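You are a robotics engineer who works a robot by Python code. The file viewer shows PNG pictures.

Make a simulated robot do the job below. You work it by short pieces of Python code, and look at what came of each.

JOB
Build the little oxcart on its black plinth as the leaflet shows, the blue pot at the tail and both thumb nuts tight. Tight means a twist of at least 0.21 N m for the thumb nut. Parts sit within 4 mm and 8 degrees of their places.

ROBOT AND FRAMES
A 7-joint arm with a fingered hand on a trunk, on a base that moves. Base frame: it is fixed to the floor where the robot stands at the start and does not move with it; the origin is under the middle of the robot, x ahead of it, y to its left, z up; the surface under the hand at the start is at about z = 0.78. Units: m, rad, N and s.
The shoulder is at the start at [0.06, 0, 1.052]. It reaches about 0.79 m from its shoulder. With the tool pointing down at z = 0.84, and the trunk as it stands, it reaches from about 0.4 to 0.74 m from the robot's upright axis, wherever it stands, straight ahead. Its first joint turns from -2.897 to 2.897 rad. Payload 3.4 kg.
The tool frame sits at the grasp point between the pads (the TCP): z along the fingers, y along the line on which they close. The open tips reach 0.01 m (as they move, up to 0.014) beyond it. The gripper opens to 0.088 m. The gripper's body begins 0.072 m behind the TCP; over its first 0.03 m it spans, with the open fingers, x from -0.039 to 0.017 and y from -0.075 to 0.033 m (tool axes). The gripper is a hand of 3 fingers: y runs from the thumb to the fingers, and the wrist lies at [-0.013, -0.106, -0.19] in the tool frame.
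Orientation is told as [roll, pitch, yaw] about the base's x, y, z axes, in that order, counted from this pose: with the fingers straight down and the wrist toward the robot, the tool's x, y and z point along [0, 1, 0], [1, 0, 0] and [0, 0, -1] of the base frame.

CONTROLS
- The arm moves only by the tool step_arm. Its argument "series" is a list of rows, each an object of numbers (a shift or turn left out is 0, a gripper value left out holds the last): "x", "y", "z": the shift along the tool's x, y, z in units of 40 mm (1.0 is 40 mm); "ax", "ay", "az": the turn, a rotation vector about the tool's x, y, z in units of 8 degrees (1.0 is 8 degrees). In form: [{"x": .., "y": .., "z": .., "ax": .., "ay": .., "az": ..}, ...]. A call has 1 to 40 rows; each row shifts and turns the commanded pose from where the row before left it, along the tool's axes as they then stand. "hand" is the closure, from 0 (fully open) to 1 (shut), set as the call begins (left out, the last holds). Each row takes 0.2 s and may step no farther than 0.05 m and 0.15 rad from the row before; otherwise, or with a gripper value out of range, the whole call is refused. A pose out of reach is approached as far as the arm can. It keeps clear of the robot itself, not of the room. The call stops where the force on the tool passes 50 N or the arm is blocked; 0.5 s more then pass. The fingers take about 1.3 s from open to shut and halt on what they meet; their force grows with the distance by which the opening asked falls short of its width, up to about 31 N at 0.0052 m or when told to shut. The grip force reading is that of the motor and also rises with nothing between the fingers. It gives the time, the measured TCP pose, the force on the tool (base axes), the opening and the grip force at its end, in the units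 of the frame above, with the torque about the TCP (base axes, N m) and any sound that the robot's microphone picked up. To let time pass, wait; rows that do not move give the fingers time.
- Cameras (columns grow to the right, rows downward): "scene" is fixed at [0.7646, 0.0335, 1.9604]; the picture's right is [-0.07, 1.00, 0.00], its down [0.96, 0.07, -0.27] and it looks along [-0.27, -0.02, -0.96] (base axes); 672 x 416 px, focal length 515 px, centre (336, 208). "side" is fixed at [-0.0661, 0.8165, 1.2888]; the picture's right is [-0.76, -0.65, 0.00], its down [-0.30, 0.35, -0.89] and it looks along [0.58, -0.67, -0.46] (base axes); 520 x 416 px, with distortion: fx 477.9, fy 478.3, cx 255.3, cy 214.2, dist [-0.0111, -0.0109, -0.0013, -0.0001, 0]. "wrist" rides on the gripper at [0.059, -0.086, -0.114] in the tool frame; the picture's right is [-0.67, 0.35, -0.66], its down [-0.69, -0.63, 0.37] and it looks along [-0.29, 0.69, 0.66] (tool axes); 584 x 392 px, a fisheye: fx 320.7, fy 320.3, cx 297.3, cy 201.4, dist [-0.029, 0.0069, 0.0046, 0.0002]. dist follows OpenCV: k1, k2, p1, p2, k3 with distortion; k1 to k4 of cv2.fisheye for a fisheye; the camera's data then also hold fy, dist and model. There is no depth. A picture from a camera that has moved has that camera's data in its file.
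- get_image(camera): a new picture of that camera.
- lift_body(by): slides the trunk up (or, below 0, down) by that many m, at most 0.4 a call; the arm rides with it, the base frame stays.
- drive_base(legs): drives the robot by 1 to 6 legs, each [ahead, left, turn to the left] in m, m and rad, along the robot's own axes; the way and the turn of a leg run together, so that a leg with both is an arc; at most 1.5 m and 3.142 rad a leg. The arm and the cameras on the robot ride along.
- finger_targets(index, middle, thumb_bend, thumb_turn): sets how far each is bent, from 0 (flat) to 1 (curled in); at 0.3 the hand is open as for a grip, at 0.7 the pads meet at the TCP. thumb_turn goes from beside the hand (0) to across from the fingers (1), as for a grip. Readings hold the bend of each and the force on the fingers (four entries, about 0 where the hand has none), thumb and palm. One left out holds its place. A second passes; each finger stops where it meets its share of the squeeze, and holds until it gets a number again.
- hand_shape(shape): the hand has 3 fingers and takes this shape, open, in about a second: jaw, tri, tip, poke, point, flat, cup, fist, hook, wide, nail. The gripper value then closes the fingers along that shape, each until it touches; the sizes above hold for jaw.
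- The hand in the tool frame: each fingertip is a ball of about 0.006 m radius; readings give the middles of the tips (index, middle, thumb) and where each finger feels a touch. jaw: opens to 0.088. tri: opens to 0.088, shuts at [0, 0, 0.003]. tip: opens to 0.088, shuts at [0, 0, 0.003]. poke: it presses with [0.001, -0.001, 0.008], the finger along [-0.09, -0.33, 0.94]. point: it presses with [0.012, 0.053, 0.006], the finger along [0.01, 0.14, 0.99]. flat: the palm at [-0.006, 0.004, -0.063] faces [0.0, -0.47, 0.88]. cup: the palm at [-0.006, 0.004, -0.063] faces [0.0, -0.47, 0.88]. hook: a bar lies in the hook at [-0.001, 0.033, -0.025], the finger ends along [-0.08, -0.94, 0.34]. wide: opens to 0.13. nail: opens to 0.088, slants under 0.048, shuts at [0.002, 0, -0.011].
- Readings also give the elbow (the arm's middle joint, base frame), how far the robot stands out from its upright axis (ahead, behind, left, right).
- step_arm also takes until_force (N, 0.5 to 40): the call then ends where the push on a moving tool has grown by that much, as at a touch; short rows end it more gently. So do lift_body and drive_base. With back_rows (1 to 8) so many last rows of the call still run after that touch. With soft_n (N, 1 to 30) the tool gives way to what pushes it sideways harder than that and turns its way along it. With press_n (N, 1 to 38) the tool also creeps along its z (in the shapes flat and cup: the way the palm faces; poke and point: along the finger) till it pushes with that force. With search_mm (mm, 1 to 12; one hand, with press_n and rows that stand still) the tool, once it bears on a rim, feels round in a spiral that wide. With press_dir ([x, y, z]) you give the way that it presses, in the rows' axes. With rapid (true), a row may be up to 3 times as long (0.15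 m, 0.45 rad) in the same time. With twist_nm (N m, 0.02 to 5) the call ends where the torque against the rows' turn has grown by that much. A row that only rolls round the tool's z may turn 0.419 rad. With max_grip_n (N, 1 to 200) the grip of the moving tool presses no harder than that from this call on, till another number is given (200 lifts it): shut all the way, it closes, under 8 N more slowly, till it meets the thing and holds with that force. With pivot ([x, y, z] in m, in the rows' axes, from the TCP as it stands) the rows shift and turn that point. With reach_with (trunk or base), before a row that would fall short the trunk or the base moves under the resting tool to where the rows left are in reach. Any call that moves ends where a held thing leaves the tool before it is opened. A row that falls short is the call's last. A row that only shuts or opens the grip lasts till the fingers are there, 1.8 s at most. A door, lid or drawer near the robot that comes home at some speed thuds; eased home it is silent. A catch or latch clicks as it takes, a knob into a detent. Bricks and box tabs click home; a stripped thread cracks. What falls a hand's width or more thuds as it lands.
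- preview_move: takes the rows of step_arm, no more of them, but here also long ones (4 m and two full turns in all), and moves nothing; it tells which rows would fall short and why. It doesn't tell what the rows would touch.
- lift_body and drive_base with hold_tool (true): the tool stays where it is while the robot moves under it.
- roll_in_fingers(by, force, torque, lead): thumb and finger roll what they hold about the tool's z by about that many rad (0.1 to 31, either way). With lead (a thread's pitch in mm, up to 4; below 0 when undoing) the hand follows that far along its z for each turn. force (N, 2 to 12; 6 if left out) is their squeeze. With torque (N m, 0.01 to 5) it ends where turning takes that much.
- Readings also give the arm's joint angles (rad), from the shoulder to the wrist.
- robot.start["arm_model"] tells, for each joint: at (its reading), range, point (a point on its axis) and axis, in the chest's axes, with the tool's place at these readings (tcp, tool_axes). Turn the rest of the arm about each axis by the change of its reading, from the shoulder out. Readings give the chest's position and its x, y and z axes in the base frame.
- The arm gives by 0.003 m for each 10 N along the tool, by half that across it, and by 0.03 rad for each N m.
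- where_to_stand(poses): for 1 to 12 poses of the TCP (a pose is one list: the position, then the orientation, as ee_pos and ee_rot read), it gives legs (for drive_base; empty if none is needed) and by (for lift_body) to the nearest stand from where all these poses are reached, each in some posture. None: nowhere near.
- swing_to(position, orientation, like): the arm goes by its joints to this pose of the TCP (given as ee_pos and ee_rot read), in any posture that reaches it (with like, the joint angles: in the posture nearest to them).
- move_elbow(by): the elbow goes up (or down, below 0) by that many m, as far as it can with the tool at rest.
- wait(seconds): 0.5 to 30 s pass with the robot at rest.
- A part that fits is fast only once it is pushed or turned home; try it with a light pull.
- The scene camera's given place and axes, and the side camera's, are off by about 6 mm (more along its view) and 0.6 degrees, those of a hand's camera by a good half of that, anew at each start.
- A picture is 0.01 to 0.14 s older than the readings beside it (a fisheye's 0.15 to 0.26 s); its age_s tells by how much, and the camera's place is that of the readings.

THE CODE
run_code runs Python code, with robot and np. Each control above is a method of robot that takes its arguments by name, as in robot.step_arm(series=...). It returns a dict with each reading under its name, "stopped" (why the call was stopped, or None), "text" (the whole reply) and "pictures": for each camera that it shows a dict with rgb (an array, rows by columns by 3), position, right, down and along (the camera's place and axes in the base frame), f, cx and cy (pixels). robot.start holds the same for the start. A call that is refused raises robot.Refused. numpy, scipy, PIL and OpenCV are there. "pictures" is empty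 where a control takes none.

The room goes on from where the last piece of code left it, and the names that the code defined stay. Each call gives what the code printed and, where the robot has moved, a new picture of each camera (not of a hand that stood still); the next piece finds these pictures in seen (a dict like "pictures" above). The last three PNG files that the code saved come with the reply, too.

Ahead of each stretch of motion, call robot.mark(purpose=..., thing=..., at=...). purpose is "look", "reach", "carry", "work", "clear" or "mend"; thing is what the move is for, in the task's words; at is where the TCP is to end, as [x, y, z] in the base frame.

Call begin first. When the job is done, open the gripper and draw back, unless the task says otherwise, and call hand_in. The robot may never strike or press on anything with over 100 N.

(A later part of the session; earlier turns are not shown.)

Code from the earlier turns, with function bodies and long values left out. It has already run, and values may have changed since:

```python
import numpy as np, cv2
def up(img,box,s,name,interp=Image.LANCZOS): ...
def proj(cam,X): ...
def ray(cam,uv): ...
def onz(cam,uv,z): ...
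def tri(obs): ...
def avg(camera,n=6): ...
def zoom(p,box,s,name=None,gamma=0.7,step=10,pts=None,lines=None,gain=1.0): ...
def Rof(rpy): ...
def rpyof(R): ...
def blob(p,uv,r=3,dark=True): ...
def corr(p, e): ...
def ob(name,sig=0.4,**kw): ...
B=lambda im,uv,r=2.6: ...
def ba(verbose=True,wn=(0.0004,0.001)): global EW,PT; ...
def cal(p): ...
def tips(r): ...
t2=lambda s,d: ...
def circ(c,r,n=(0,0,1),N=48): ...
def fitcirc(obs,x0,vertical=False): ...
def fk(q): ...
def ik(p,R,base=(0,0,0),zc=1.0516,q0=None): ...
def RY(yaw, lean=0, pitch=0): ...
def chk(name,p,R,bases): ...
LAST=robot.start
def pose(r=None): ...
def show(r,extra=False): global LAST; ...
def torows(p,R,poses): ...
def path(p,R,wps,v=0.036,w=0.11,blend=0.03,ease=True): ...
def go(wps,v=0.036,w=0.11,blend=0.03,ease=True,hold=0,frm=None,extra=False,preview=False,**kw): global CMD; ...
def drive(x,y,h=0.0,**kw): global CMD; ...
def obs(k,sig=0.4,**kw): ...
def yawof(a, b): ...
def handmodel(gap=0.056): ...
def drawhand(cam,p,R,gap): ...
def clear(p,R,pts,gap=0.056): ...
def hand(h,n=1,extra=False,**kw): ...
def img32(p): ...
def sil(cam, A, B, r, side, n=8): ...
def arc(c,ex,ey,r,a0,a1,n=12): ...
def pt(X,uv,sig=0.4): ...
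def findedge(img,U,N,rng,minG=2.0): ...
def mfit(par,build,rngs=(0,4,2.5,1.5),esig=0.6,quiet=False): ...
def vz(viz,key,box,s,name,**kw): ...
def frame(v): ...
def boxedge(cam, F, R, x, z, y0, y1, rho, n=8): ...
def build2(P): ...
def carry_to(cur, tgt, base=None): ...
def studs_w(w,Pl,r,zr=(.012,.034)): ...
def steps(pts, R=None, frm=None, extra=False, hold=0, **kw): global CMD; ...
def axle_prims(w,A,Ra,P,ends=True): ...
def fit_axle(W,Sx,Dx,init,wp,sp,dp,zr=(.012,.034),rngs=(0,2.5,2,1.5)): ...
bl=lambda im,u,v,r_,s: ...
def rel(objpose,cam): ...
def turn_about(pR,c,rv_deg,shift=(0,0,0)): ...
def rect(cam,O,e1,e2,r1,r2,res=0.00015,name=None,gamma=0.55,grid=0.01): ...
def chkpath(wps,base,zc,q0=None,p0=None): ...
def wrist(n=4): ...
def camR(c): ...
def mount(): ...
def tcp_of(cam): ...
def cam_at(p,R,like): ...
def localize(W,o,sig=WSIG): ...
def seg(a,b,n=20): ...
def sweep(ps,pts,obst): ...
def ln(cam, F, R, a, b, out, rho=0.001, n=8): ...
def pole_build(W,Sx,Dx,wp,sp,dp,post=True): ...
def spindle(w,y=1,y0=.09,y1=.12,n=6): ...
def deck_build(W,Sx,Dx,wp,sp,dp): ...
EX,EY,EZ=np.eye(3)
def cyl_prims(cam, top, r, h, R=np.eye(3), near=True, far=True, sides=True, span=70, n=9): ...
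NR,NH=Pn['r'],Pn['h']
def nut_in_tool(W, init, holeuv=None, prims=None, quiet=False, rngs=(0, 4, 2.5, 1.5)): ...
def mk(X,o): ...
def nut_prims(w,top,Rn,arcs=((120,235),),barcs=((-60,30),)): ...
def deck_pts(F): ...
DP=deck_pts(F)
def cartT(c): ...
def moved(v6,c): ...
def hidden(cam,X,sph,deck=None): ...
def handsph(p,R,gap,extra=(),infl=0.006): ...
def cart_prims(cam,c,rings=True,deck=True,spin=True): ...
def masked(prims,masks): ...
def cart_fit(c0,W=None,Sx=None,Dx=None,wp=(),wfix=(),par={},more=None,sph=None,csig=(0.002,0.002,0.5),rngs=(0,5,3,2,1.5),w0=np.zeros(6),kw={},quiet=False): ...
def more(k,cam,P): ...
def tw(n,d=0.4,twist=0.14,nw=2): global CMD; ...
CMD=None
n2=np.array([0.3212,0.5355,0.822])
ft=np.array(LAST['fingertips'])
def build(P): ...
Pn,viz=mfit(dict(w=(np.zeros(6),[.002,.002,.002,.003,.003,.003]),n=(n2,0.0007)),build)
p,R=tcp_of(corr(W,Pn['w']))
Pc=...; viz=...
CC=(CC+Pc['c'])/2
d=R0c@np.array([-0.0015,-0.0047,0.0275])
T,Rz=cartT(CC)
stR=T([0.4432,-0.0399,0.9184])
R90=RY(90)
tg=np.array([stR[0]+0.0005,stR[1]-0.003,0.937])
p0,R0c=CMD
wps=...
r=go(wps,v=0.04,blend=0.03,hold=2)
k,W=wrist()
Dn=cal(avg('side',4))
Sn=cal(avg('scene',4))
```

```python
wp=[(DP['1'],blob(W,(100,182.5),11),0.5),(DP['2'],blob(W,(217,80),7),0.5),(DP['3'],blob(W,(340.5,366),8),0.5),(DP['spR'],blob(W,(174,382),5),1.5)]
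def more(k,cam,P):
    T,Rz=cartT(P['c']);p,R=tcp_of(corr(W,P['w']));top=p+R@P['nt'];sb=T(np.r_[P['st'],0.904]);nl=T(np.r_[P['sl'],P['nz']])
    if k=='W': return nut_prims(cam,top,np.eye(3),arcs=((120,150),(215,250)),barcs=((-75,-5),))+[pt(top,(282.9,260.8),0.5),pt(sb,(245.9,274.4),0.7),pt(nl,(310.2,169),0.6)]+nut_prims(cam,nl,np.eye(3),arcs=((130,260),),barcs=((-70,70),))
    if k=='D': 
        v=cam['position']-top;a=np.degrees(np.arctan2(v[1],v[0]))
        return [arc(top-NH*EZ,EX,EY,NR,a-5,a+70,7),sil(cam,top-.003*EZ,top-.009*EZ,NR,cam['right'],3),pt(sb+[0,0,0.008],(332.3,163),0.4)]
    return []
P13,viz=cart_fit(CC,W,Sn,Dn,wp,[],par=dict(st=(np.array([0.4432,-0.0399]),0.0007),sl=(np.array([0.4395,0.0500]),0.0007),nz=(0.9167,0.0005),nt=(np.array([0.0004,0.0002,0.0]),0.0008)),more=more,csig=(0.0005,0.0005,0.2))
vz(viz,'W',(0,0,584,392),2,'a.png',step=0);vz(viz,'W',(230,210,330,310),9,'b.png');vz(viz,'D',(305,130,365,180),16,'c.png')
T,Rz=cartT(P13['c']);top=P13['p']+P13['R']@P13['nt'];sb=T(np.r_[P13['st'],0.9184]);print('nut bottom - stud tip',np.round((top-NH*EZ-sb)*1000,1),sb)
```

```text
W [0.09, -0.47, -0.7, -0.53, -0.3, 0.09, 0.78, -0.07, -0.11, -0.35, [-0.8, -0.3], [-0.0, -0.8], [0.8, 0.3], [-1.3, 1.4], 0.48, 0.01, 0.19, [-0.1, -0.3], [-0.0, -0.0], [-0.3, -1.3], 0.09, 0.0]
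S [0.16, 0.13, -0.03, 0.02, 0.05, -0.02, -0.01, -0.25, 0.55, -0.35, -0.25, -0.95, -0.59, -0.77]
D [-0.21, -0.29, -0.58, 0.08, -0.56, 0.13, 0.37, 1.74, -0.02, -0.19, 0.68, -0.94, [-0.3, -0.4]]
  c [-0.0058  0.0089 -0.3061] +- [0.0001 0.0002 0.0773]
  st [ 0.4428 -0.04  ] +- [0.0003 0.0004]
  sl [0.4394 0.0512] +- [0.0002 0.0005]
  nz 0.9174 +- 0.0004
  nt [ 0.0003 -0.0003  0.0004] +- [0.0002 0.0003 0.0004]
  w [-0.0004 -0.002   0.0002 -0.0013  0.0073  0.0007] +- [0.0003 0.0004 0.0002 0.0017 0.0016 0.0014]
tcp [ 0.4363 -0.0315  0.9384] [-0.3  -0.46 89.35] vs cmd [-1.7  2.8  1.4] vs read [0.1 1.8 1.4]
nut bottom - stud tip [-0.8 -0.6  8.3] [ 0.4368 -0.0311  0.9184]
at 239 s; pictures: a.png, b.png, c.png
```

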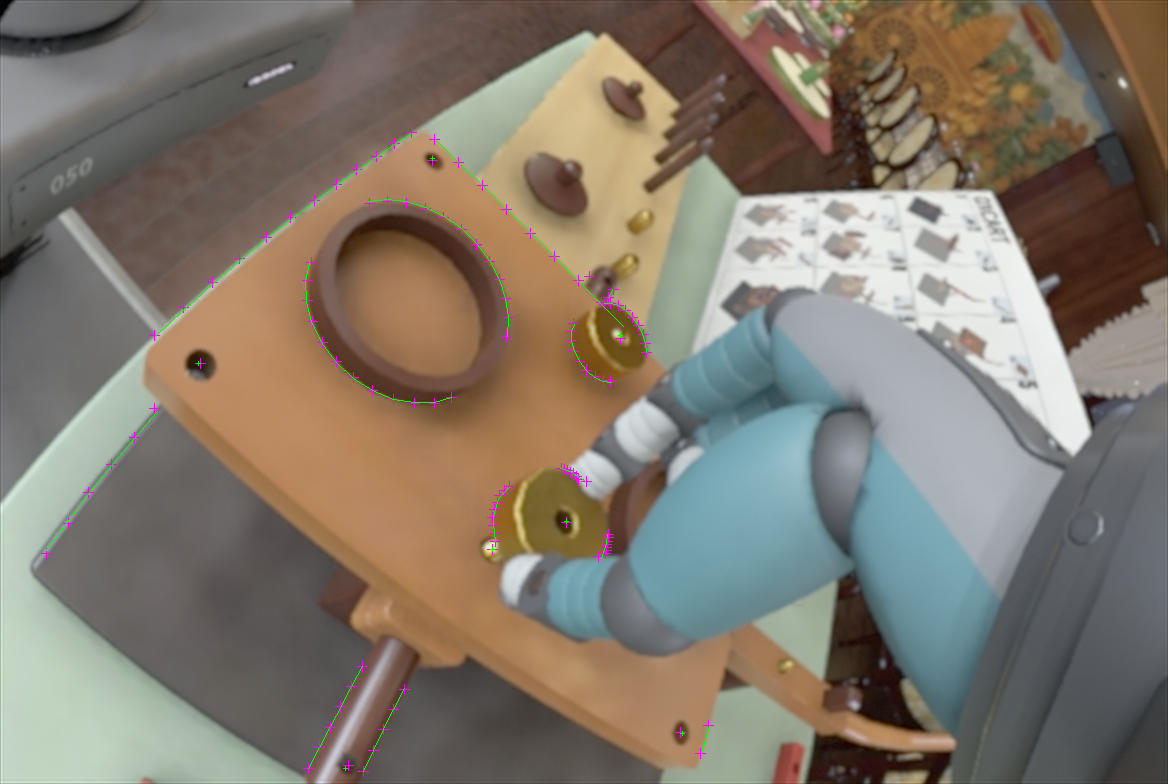

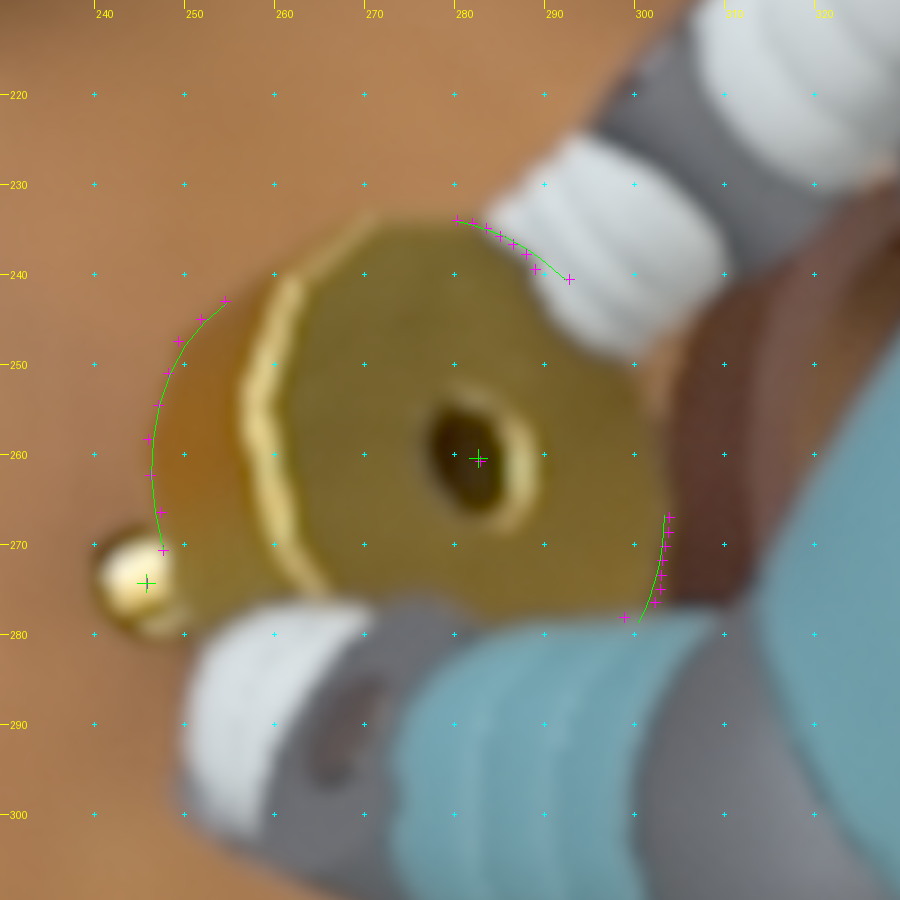

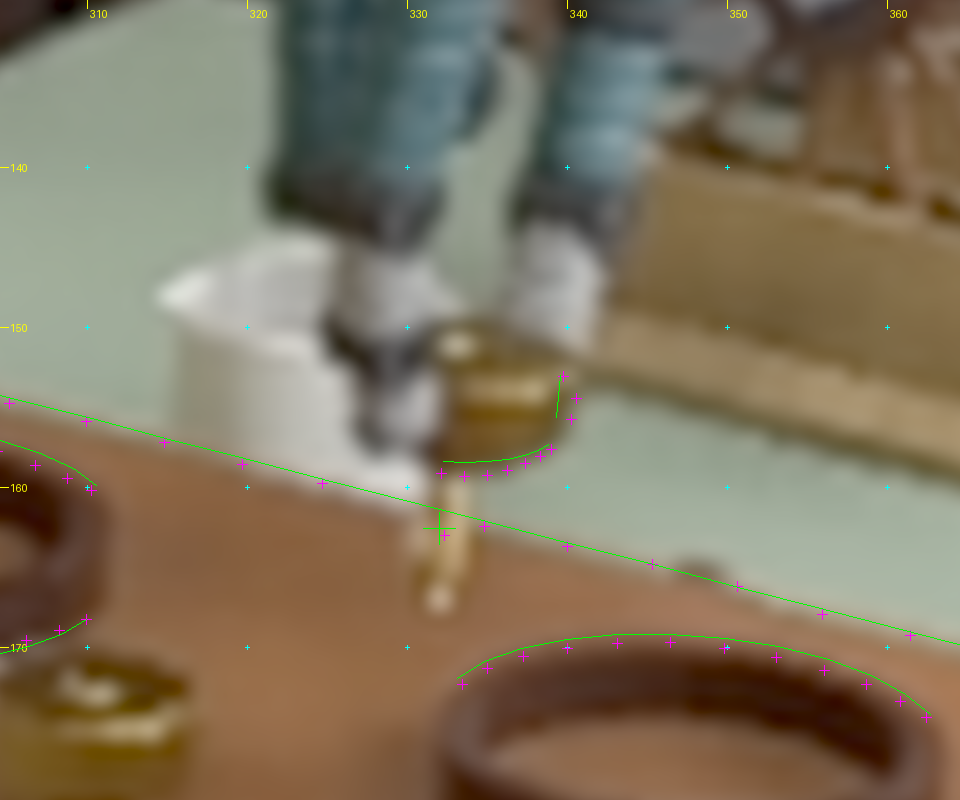

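```python
p1=CMD[0]+[0.0011,0.0008,0]
r=steps([p1+[0,0,-z] for z in (0.003,0.0055,0.0075,0.009,0.0105,0.012,0.0135,0.0145,0.0155,0.0165,0.0175,0.0185)],until_force=2.5)
k,W=wrist();Dn=cal(avg('side',4))
zoom(W,(230,210,330,310),9,'b.png',gamma=0.7,pts=[(283,260.7)])
zoom(Dn,(305,130,365,180),16,'c.png',gamma=0.6)
```

```text
t 239.8 stop stopped in row 4: the force on the tool changed by as much as was asked; the commanded pose now lies on the row's line, as far along as the tool got pos [0.4375, -0.0333, 0.9332] rpy [-0.11 -0.29 89.55] F [-0.3, 0.1, 0.1] T [0.02, -0.03, -0.01] gap 0.0192 grip 11.8 q [ 0.37  0.38 -0.15  1.56  0.61  1.58 -2.2 ]
  err mm [-1.5  0.1 14.7] ff [12.2, 0.0, 0.0, 0.0, 12.6, 0.0] meanF None
at 240 s; pictures: scene, wrist, side, b.png, c.png
```

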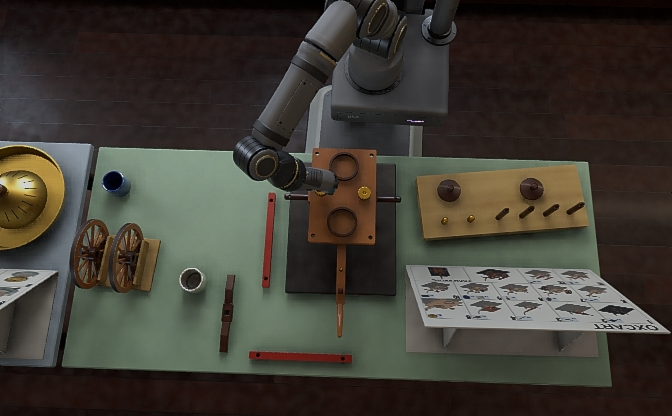

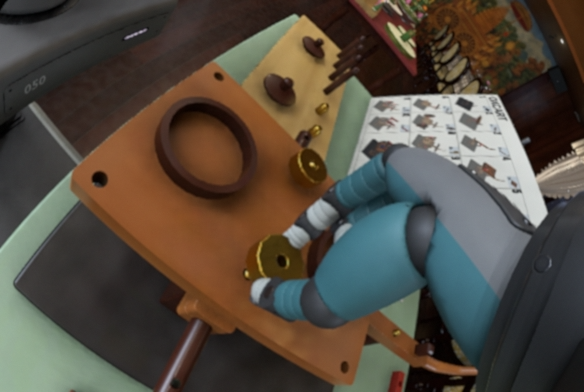

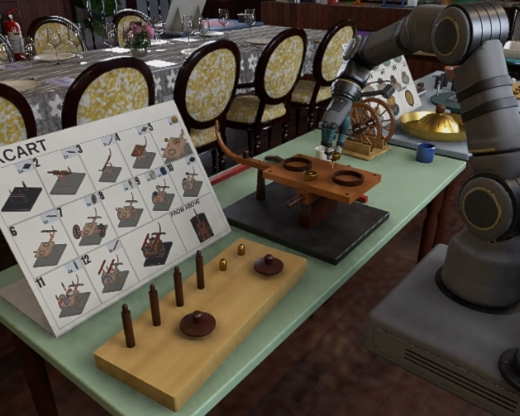

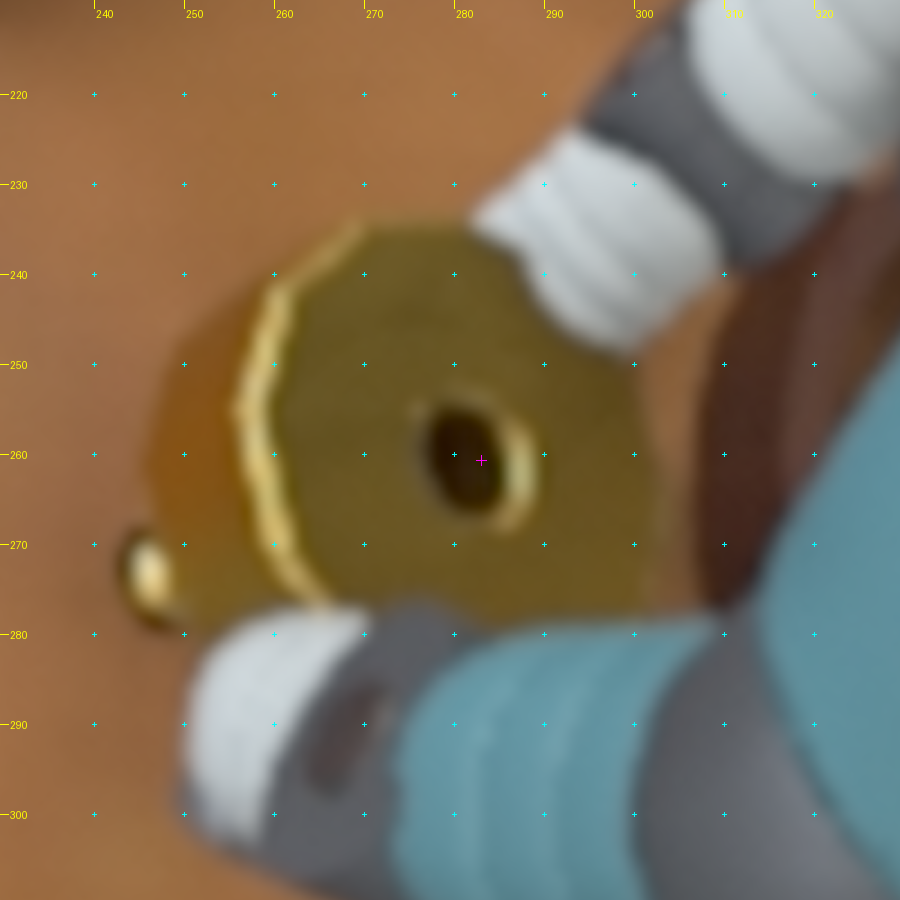

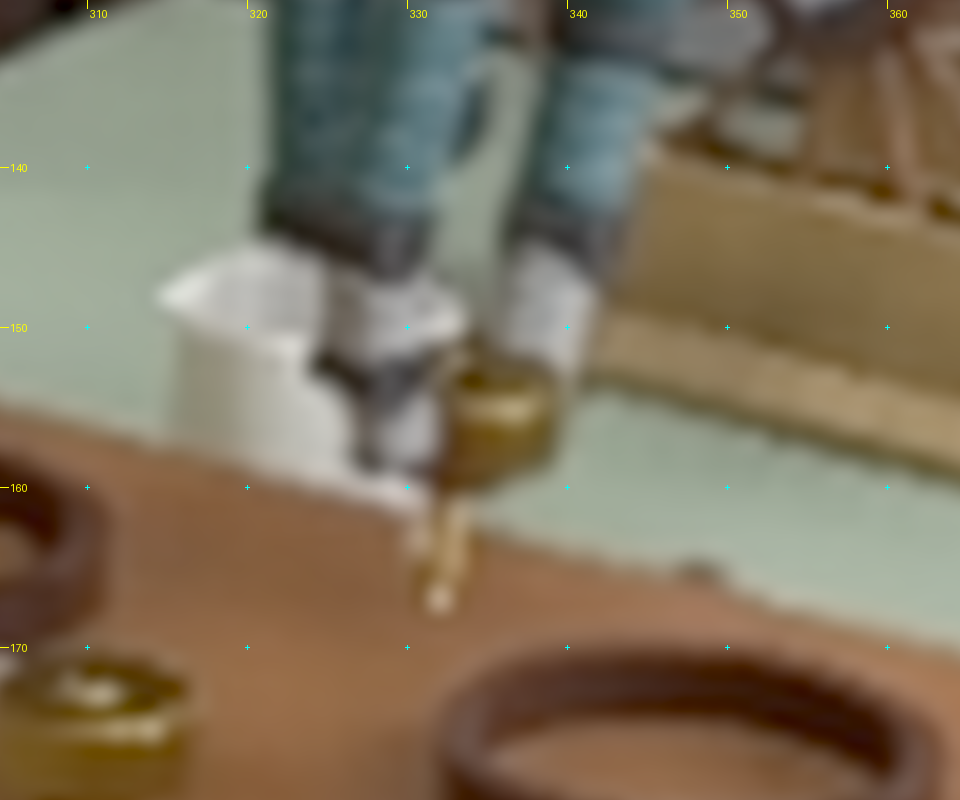

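```python
Sn=cal(avg('scene',4))
wp=[(DP['1'],blob(W,(100,179.5),11),0.5),(DP['2'],blob(W,(218.5,76.5),7),0.5),(DP['3'],blob(W,(345,367),8),0.5)]
def more(k,cam,P):
    T,Rz=cartT(P['c']);p,R=tcp_of(corr(W,P['w']));top=p+R@P['nt'];sb=T(np.r_[P['st'],0.904]);nl=T(np.r_[P['sl'],P['nz']])
    if k=='W': return nut_prims(cam,top,np.eye(3),arcs=((215,250),),barcs=((-75,-5),))+[pt(top,(282.5,260.8),0.5)]+nut_prims(cam,nl,np.eye(3),arcs=((130,260),),barcs=((-70,70),))
    if k=='D': 
        v=cam['position']-top;a=np.degrees(np.arctan2(v[1],v[0]))
        return [arc(top-NH*EZ,EX,EY,NR,a-5,a+70,7),sil(cam,top-.003*EZ,top-.009*EZ,NR,cam['right'],3),pt(sb+[0,0,0.008],(332.3,163),0.4)]
    return []
P14,viz=cart_fit(P13['c'],W,Sn,Dn,wp,[],par=dict(st=(P13['st'],0.0003),sl=(np.array([0.4395,0.0500]),0.0007),nz=(0.9167,0.0005),nt=(P13['nt'],0.0005)),more=more,csig=(0.0005,0.0005,0.2),w0=P13['w'])
vz(viz,'W',(230,210,330,310),9,'b.png');vz(viz,'D',(305,130,365,180),16,'c.png')
T,Rz=cartT(P14['c']);top=P14['p']+P14['R']@P14['nt'];sb=T(np.r_[P14['st'],0.9184]);print('nut bottom - stud tip',np.round((top-NH*EZ-sb)*1000,1),sb)
```

```text
W [-0.06, -0.2, -0.58, -0.32, -0.14, -0.14, 0.5, -0.02, 0.03, 0.34, [-0.0, -0.1], [0.3, -0.2], [0.8, -0.1], -0.0, 0.04, [-0.4, -0.1], 0.02, -0.1]
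S [0.15, 0.12, -0.02, 0.02, 0.07, -0.04, 0.04, -0.28, 0.47, -0.3, -1.03, -0.56, -0.77]
D [-0.26, -0.33, -0.65, 0.24, -0.68, 0.19, 0.28, 1.65, -0.03, -0.19, 0.09, -0.46, [-0.3, -0.4]]
  c [-0.0058  0.009  -0.3924] +- [0.0001 0.0002 0.078 ]
  st [ 0.4428 -0.04  ] +- [0.0003 0.0003]
  sl [0.4391 0.0514] +- [0.0003 0.0005]
  nz 0.9174 +- 0.0004
  nt [ 0.0005 -0.0005  0.0006] +- [0.0001 0.0002 0.0003]
  w [-0.001  -0.0017 -0.0001 -0.0033  0.0049  0.0043] +- [0.0003 0.0004 0.0002 0.0017 0.0016 0.0014]
tcp [ 0.4366 -0.0309  0.9347] [-0.2  -0.26 89.26] vs cmd None vs read [-0.9  2.4  1.5]
nut bottom - stud tip [-0.5 -0.4  4.4] [ 0.4367 -0.031   0.9184]
at 240 s; pictures: b.png, c.png
```

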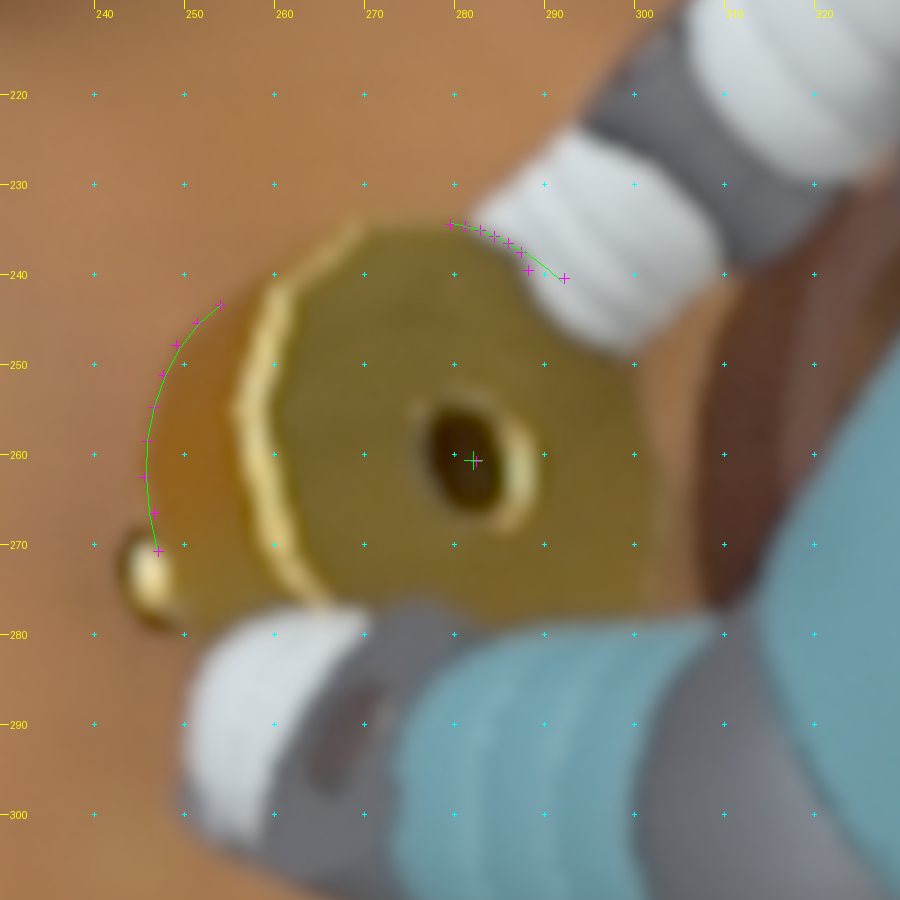

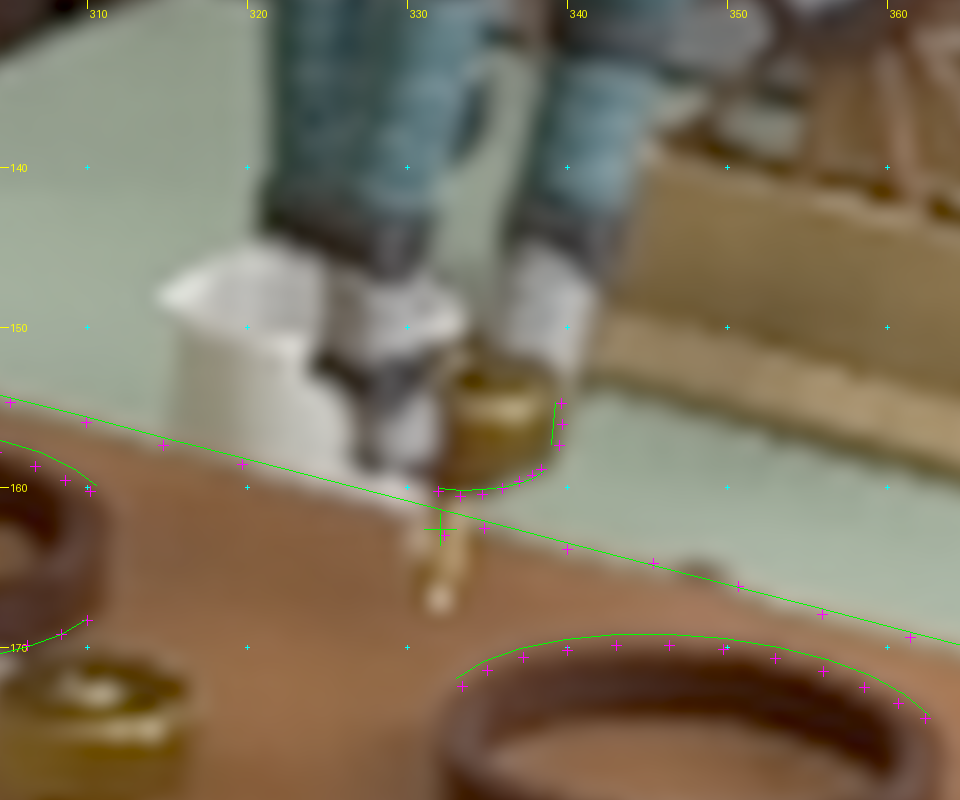

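```python
p,R=pose();CMD=(p,R);p1=p+[0.0005,0.0004,0]
r=steps([p1+[0,0,-z] for z in (0.002,0.0038,0.0053,0.0068,0.0083,0.0098,0.0108,0.0118,0.0128,0.0138)],until_force=3.2,hold=1)
k,W=wrist();Dn=cal(avg('side',4))
zoom(W,(230,210,330,310),9,'b.png',gamma=0.7,pts=[(283,260.7)])
zoom(Dn,(305,130,365,180),16,'c.png',gamma=0.6)
```

```text
t 242.2 stop None pos [0.4381, -0.0299, 0.9215] rpy [-0.11 -0.29 89.55] F [1.4, -0.8, 2.8] T [-0.04, -0.02, 0.01] gap 0.0191 grip 12.1 q [ 0.37  0.39 -0.15  1.58  0.61  1.54 -2.22]
  err mm [0.1 3.  2.1] ff [12.2, 0.1, 0.1, 0.1, 12.9, 0.1] meanF None
at 242 s; pictures: scene, wrist, side, b.png, c.png
```

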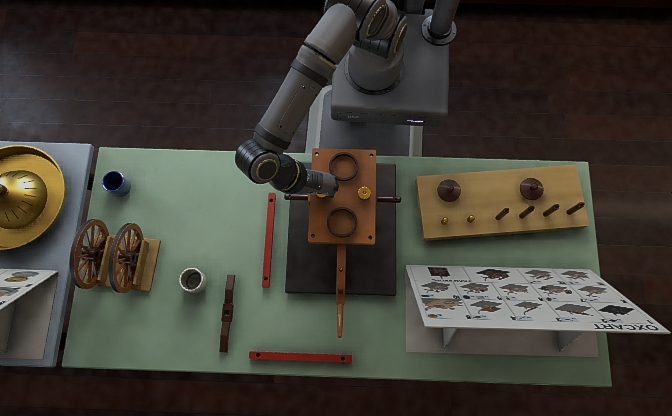

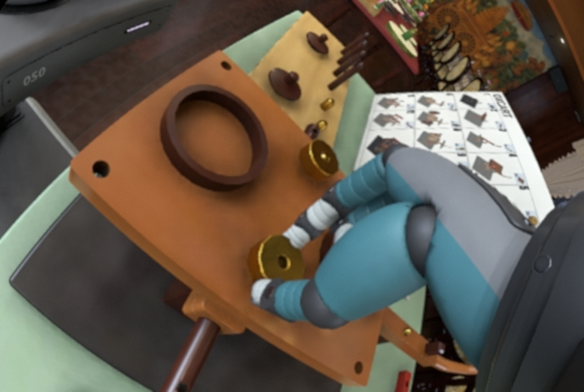

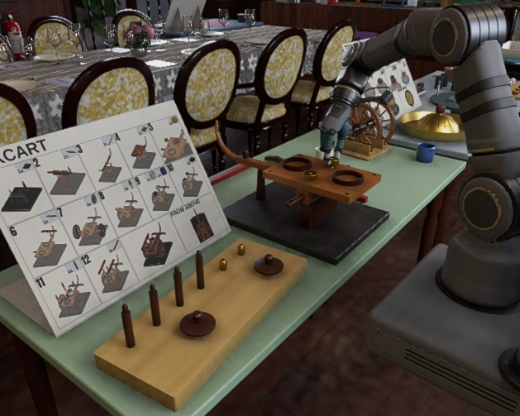

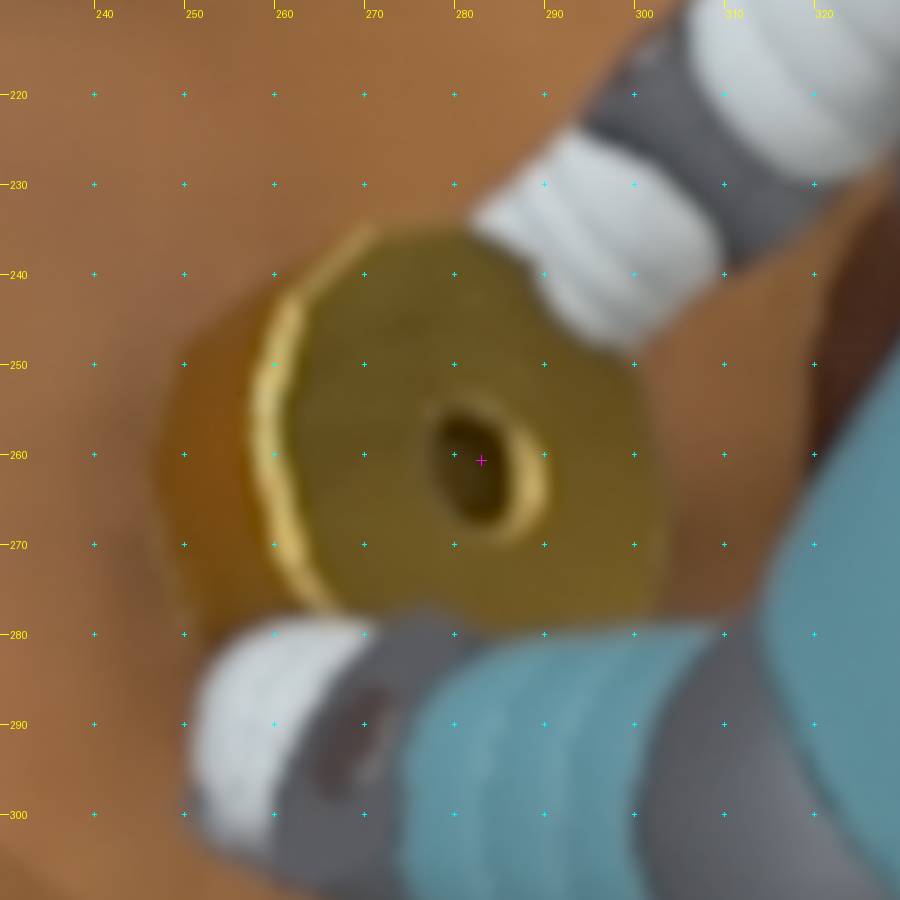

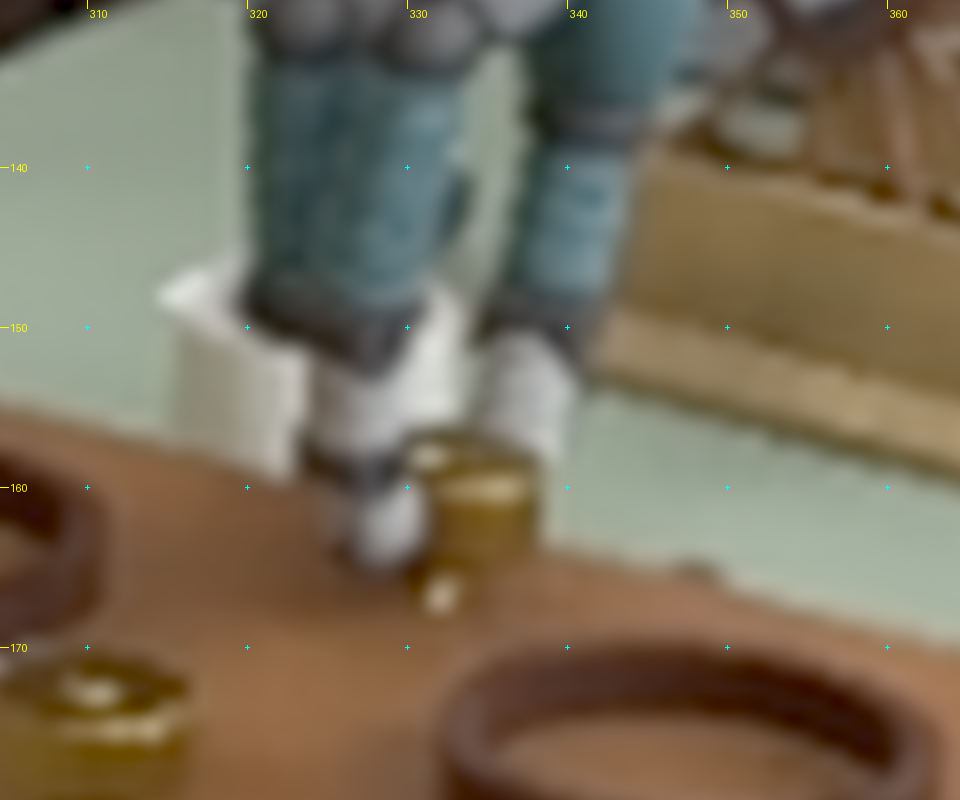

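```python
robot.mark(purpose='work',thing='second thumb nut',at=[0.438,-0.032,0.916])
r=show(robot.roll_in_fingers(by=18.5,lead=1.7),True);CMD=None
k,W=wrist();Dn=cal(avg('side',4))
zoom(W,(230,210,330,310),9,'b.png',gamma=0.7,pts=[(283,260.7)])
zoom(Dn,(305,130,365,180),16,'c.png',gamma=0.6)
```

```text
t 297.6 stop None pos [0.4385, -0.0309, 0.9155] rpy [-0.11 -0.29 89.55] F [-0.4, 1.4, 0.5] T [-0.02, 0.03, 0.03] gap 0.0243 grip 0.0 q [ 0.37  0.4  -0.15  1.59  0.61  1.53 -2.23]
time_s: 297.6
ee_pos: [0.4385, -0.0309, 0.9155]
ee_rot: [-0.002, -0.005, 1.563]
contact_force: [-0.4, 1.4, 0.5]
torque: [-0.02, 0.03, 0.03]
finger_gap: 0.0243
grip_force: 0.0
shape: tip
bend: [0.59, 0.96, 0.64, 1.0]
finger forces: [0.1, 0.0, 0.1, 0.0, 0.0, 0.0]
fingertips: [[0.0078, 0.018, 0.0037], [-0.0067, -0.0037, -0.043], [-0.0061, -0.0192, 0.0027]]
joint angles: [0.372, 0.4, -0.147, 1.587, 0.613, 1.531, -2.227]
elbow: [0.1912, 0.0108, 1.1975]
trunk travel left (down, up): [-0.445, 0.145]
robot x, y, heading: [0.0126, 0.0653, -0.001]
stands out: [0.489, 0.262, 0.268, 0.268]
chest position: [0.011, 0.0641, 0.9711]
chest axes: [[1.0, -0.0018, 0.0002], [0.0018, 1.0, -0.0002], [-0.0002, 0.0002, 1.0]]
fingers rolled: 18.553
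strokes: 28
at 298 s; pictures: scene, wrist, side, b.png, c.png
```

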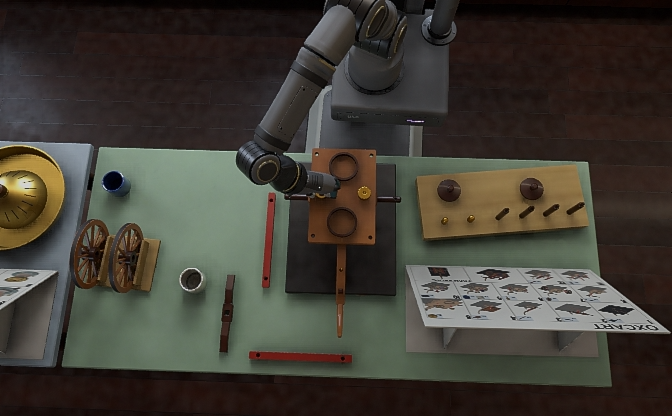

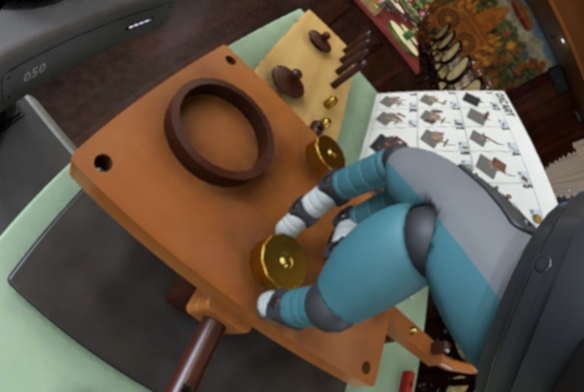

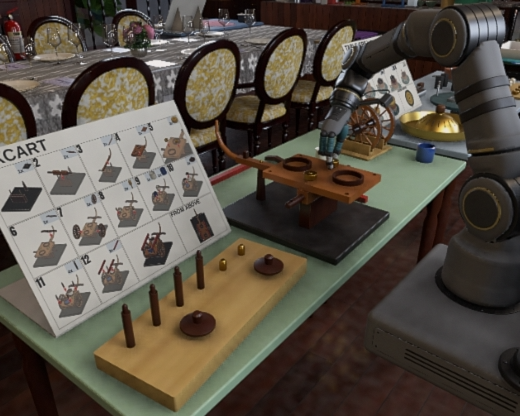

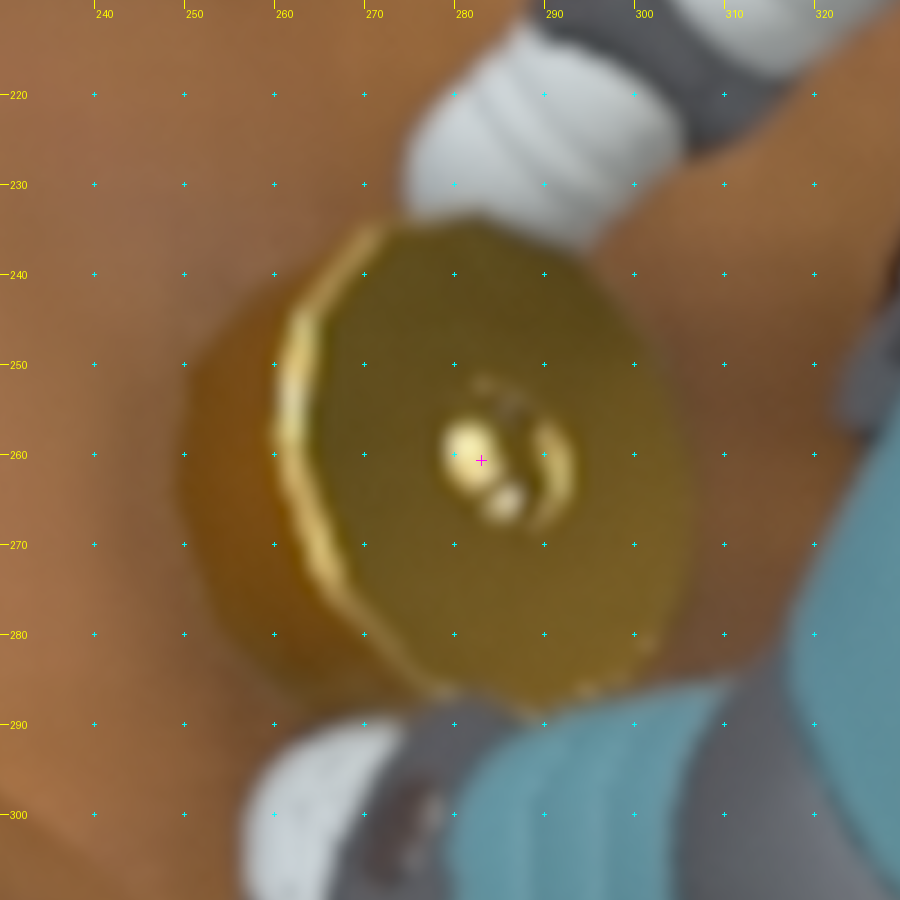

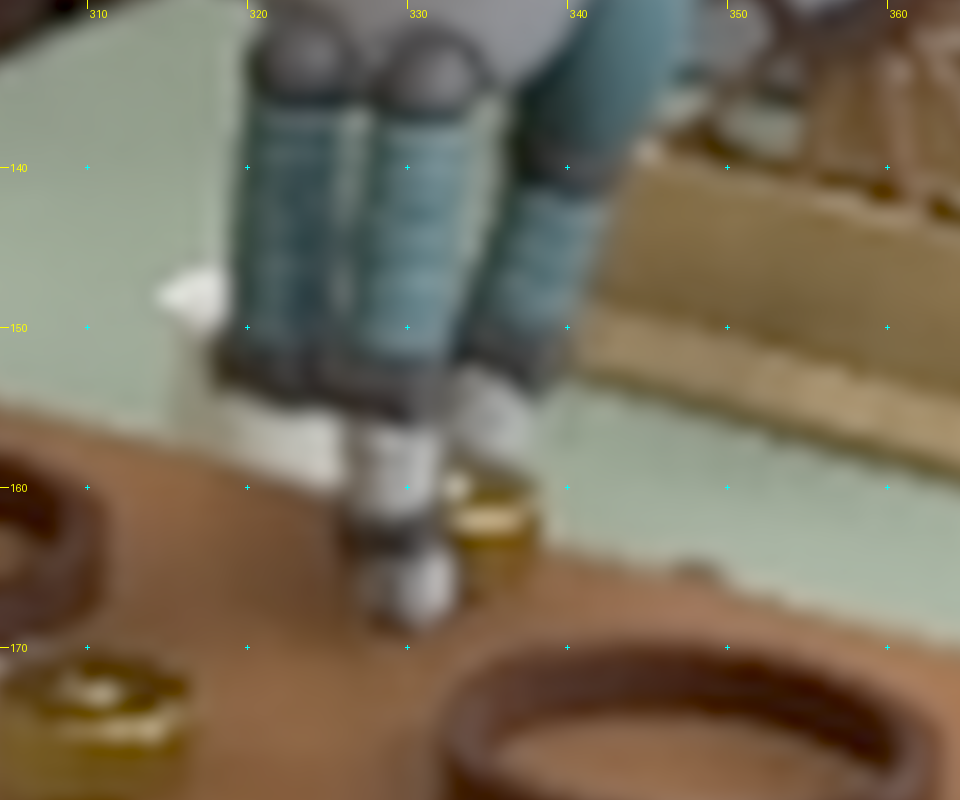

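```python
Sn=cal(avg('scene',4))
def nutfit(W,Sn,Dn,holes,cuv,w0,c0):
    wp=[(DP[n],blob(W,uv,r_),0.5) for n,uv,r_ in holes]
    def more(k,cam,P):
        T,Rz=cartT(P['c']);top=T(np.r_[P['st'],P['nz2']]);nl=T(np.r_[P['sl'],P['nz']])
        if k=='W': return nut_prims(cam,top,np.eye(3),arcs=((185,250),),barcs=((-75,40),))+[pt(top,cuv,0.7)]+nut_prims(cam,nl,np.eye(3),arcs=((150,260),),barcs=((-70,40),))
        return []
    P,viz=cart_fit(c0,W,Sn,Dn,wp,[],par=dict(st=(np.array([0.4428,-0.04]),0.0003),sl=(np.array([0.4392,0.0508]),0.0003),nz=(0.9168,0.002),nz2=(0.9175,0.002)),more=more,csig=(0.0005,0.0005,0.2),w0=w0)
    T,Rz=cartT(P['c']);top=T(np.r_[P['st'],P['nz2']]);print('nut2 top',top,'in tool',P['R'].T@(top-P['p']));return P,viz
P15,viz=nutfit(W,Sn,Dn,[('1',(103,163),11),('2',(230.5,60),7),('3',(366.5,368),8)],(285.8,260.8),P14['w'],P14['c'])
vz(viz,'W',(230,120,360,310),6,'b.png')
```

```text
W [-0.23, 0.52, 0.02, -0.22, -0.07, -0.25, 0.11, 0.16, -0.34, -1.46, [0.3, -0.5], [0.3, -0.1], [-0.0, -0.2], 0.02, -0.24, [-0.0, -0.5], 0.03, 0.15]
S [0.15, 0.2, 0.01, 0.01, 0.07, 0.05, -0.11, -0.33, 0.36, -0.17, -0.19, -0.69, -0.71]
D [-0.31, -0.19, -0.63, 0.12, -0.48, 0.01, 0.21, 1.67, 0.02, -0.17]
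  c [-0.0055  0.0088 -0.3672] +- [0.0002 0.0002 0.0781]
  st [ 0.4427 -0.0397] +- [0.0002 0.0003]
  sl [0.4387 0.051 ] +- [0.0002 0.0003]
  nz 0.9183 +- 0.0003
  nz2 0.919 +- 0.0004
  w [ 0.0009 -0.0024  0.0001 -0.0046  0.0049  0.0042] +- [0.0003 0.0004 0.0002 0.0016 0.0015 0.0013]
tcp [ 0.4375 -0.0298  0.9164] [-0.24 -0.21 89.19] vs cmd None vs read [-1.   1.1  0.9]
nut2 top [ 0.437 -0.031  0.919] in tool [ 0.0005 -0.0012 -0.0026]
at 298 s; pictures: b.png
```

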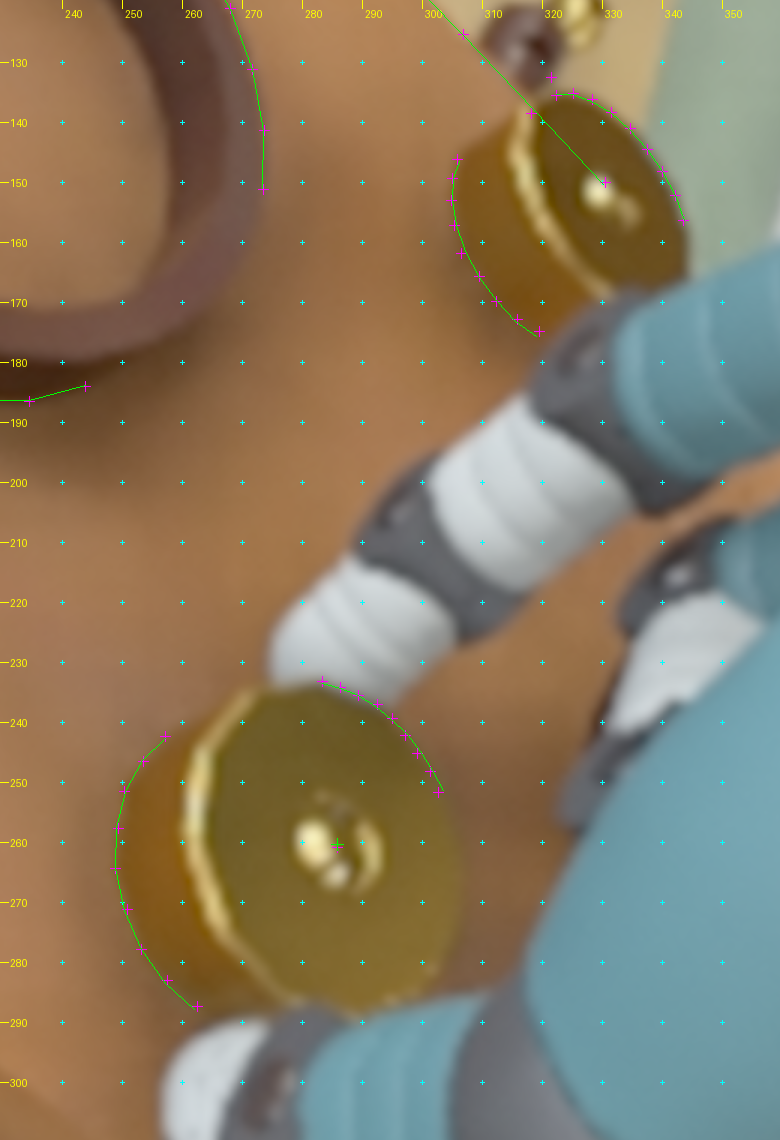

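```python
r=show(robot.roll_in_fingers(by=5.5,lead=0.2),True);CMD=None
k,W=wrist();Dn=cal(avg('side',4));Sn=cal(avg('scene',4))
zoom(W,(230,210,330,310),9,'b.png',gamma=0.7,pts=[(285.8,260.8)])
```

```text
t 346.1 stop None pos [0.4495, -0.0418, 0.9157] rpy [-0.06 -0.63 61.48] F [-0.3, 0.3, -0.4] T [-0.02, -0.01, 0.02] gap 0.0329 grip 0.1 q [ 0.43  0.28 -0.14  1.75  0.73  1.26 -1.92]
time_s: 346.1
ee_pos: [0.4495, -0.0418, 0.9157]
ee_rot: [-0.001, -0.011, 1.073]
contact_force: [-0.3, 0.3, -0.4]
mean force: [0.41, -0.07, 0.15]
torque: [-0.02, -0.01, 0.02]
finger_gap: 0.0329
grip_force: 0.1
shape: tip
bend: [0.55, 0.93, 0.55, 1.0]
finger forces: [0.1, 0.0, 0.0, 0.1, 0.1, 0.0]
fingertips: [[0.0005, 0.0216, 0.0027], [-0.0074, -0.0035, -0.0395], [-0.0001, -0.0233, 0.0026]]
joint angles: [0.428, 0.281, -0.138, 1.754, 0.733, 1.257, -1.925]
elbow: [0.1648, 0.0171, 1.2146]
trunk travel left (down, up): [-0.445, 0.145]
robot x, y, heading: [0.0126, 0.0653, -0.001]
stands out: [0.473, 0.262, 0.268, 0.268]
chest position: [0.0109, 0.0642, 0.9711]
chest axes: [[1.0, -0.0018, 0.0003], [0.0018, 1.0, -0.0002], [-0.0003, 0.0002, 1.0]]
fingers rolled: 5.498
strokes: 9
at 346 s; pictures: scene, wrist, side, b.png
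```

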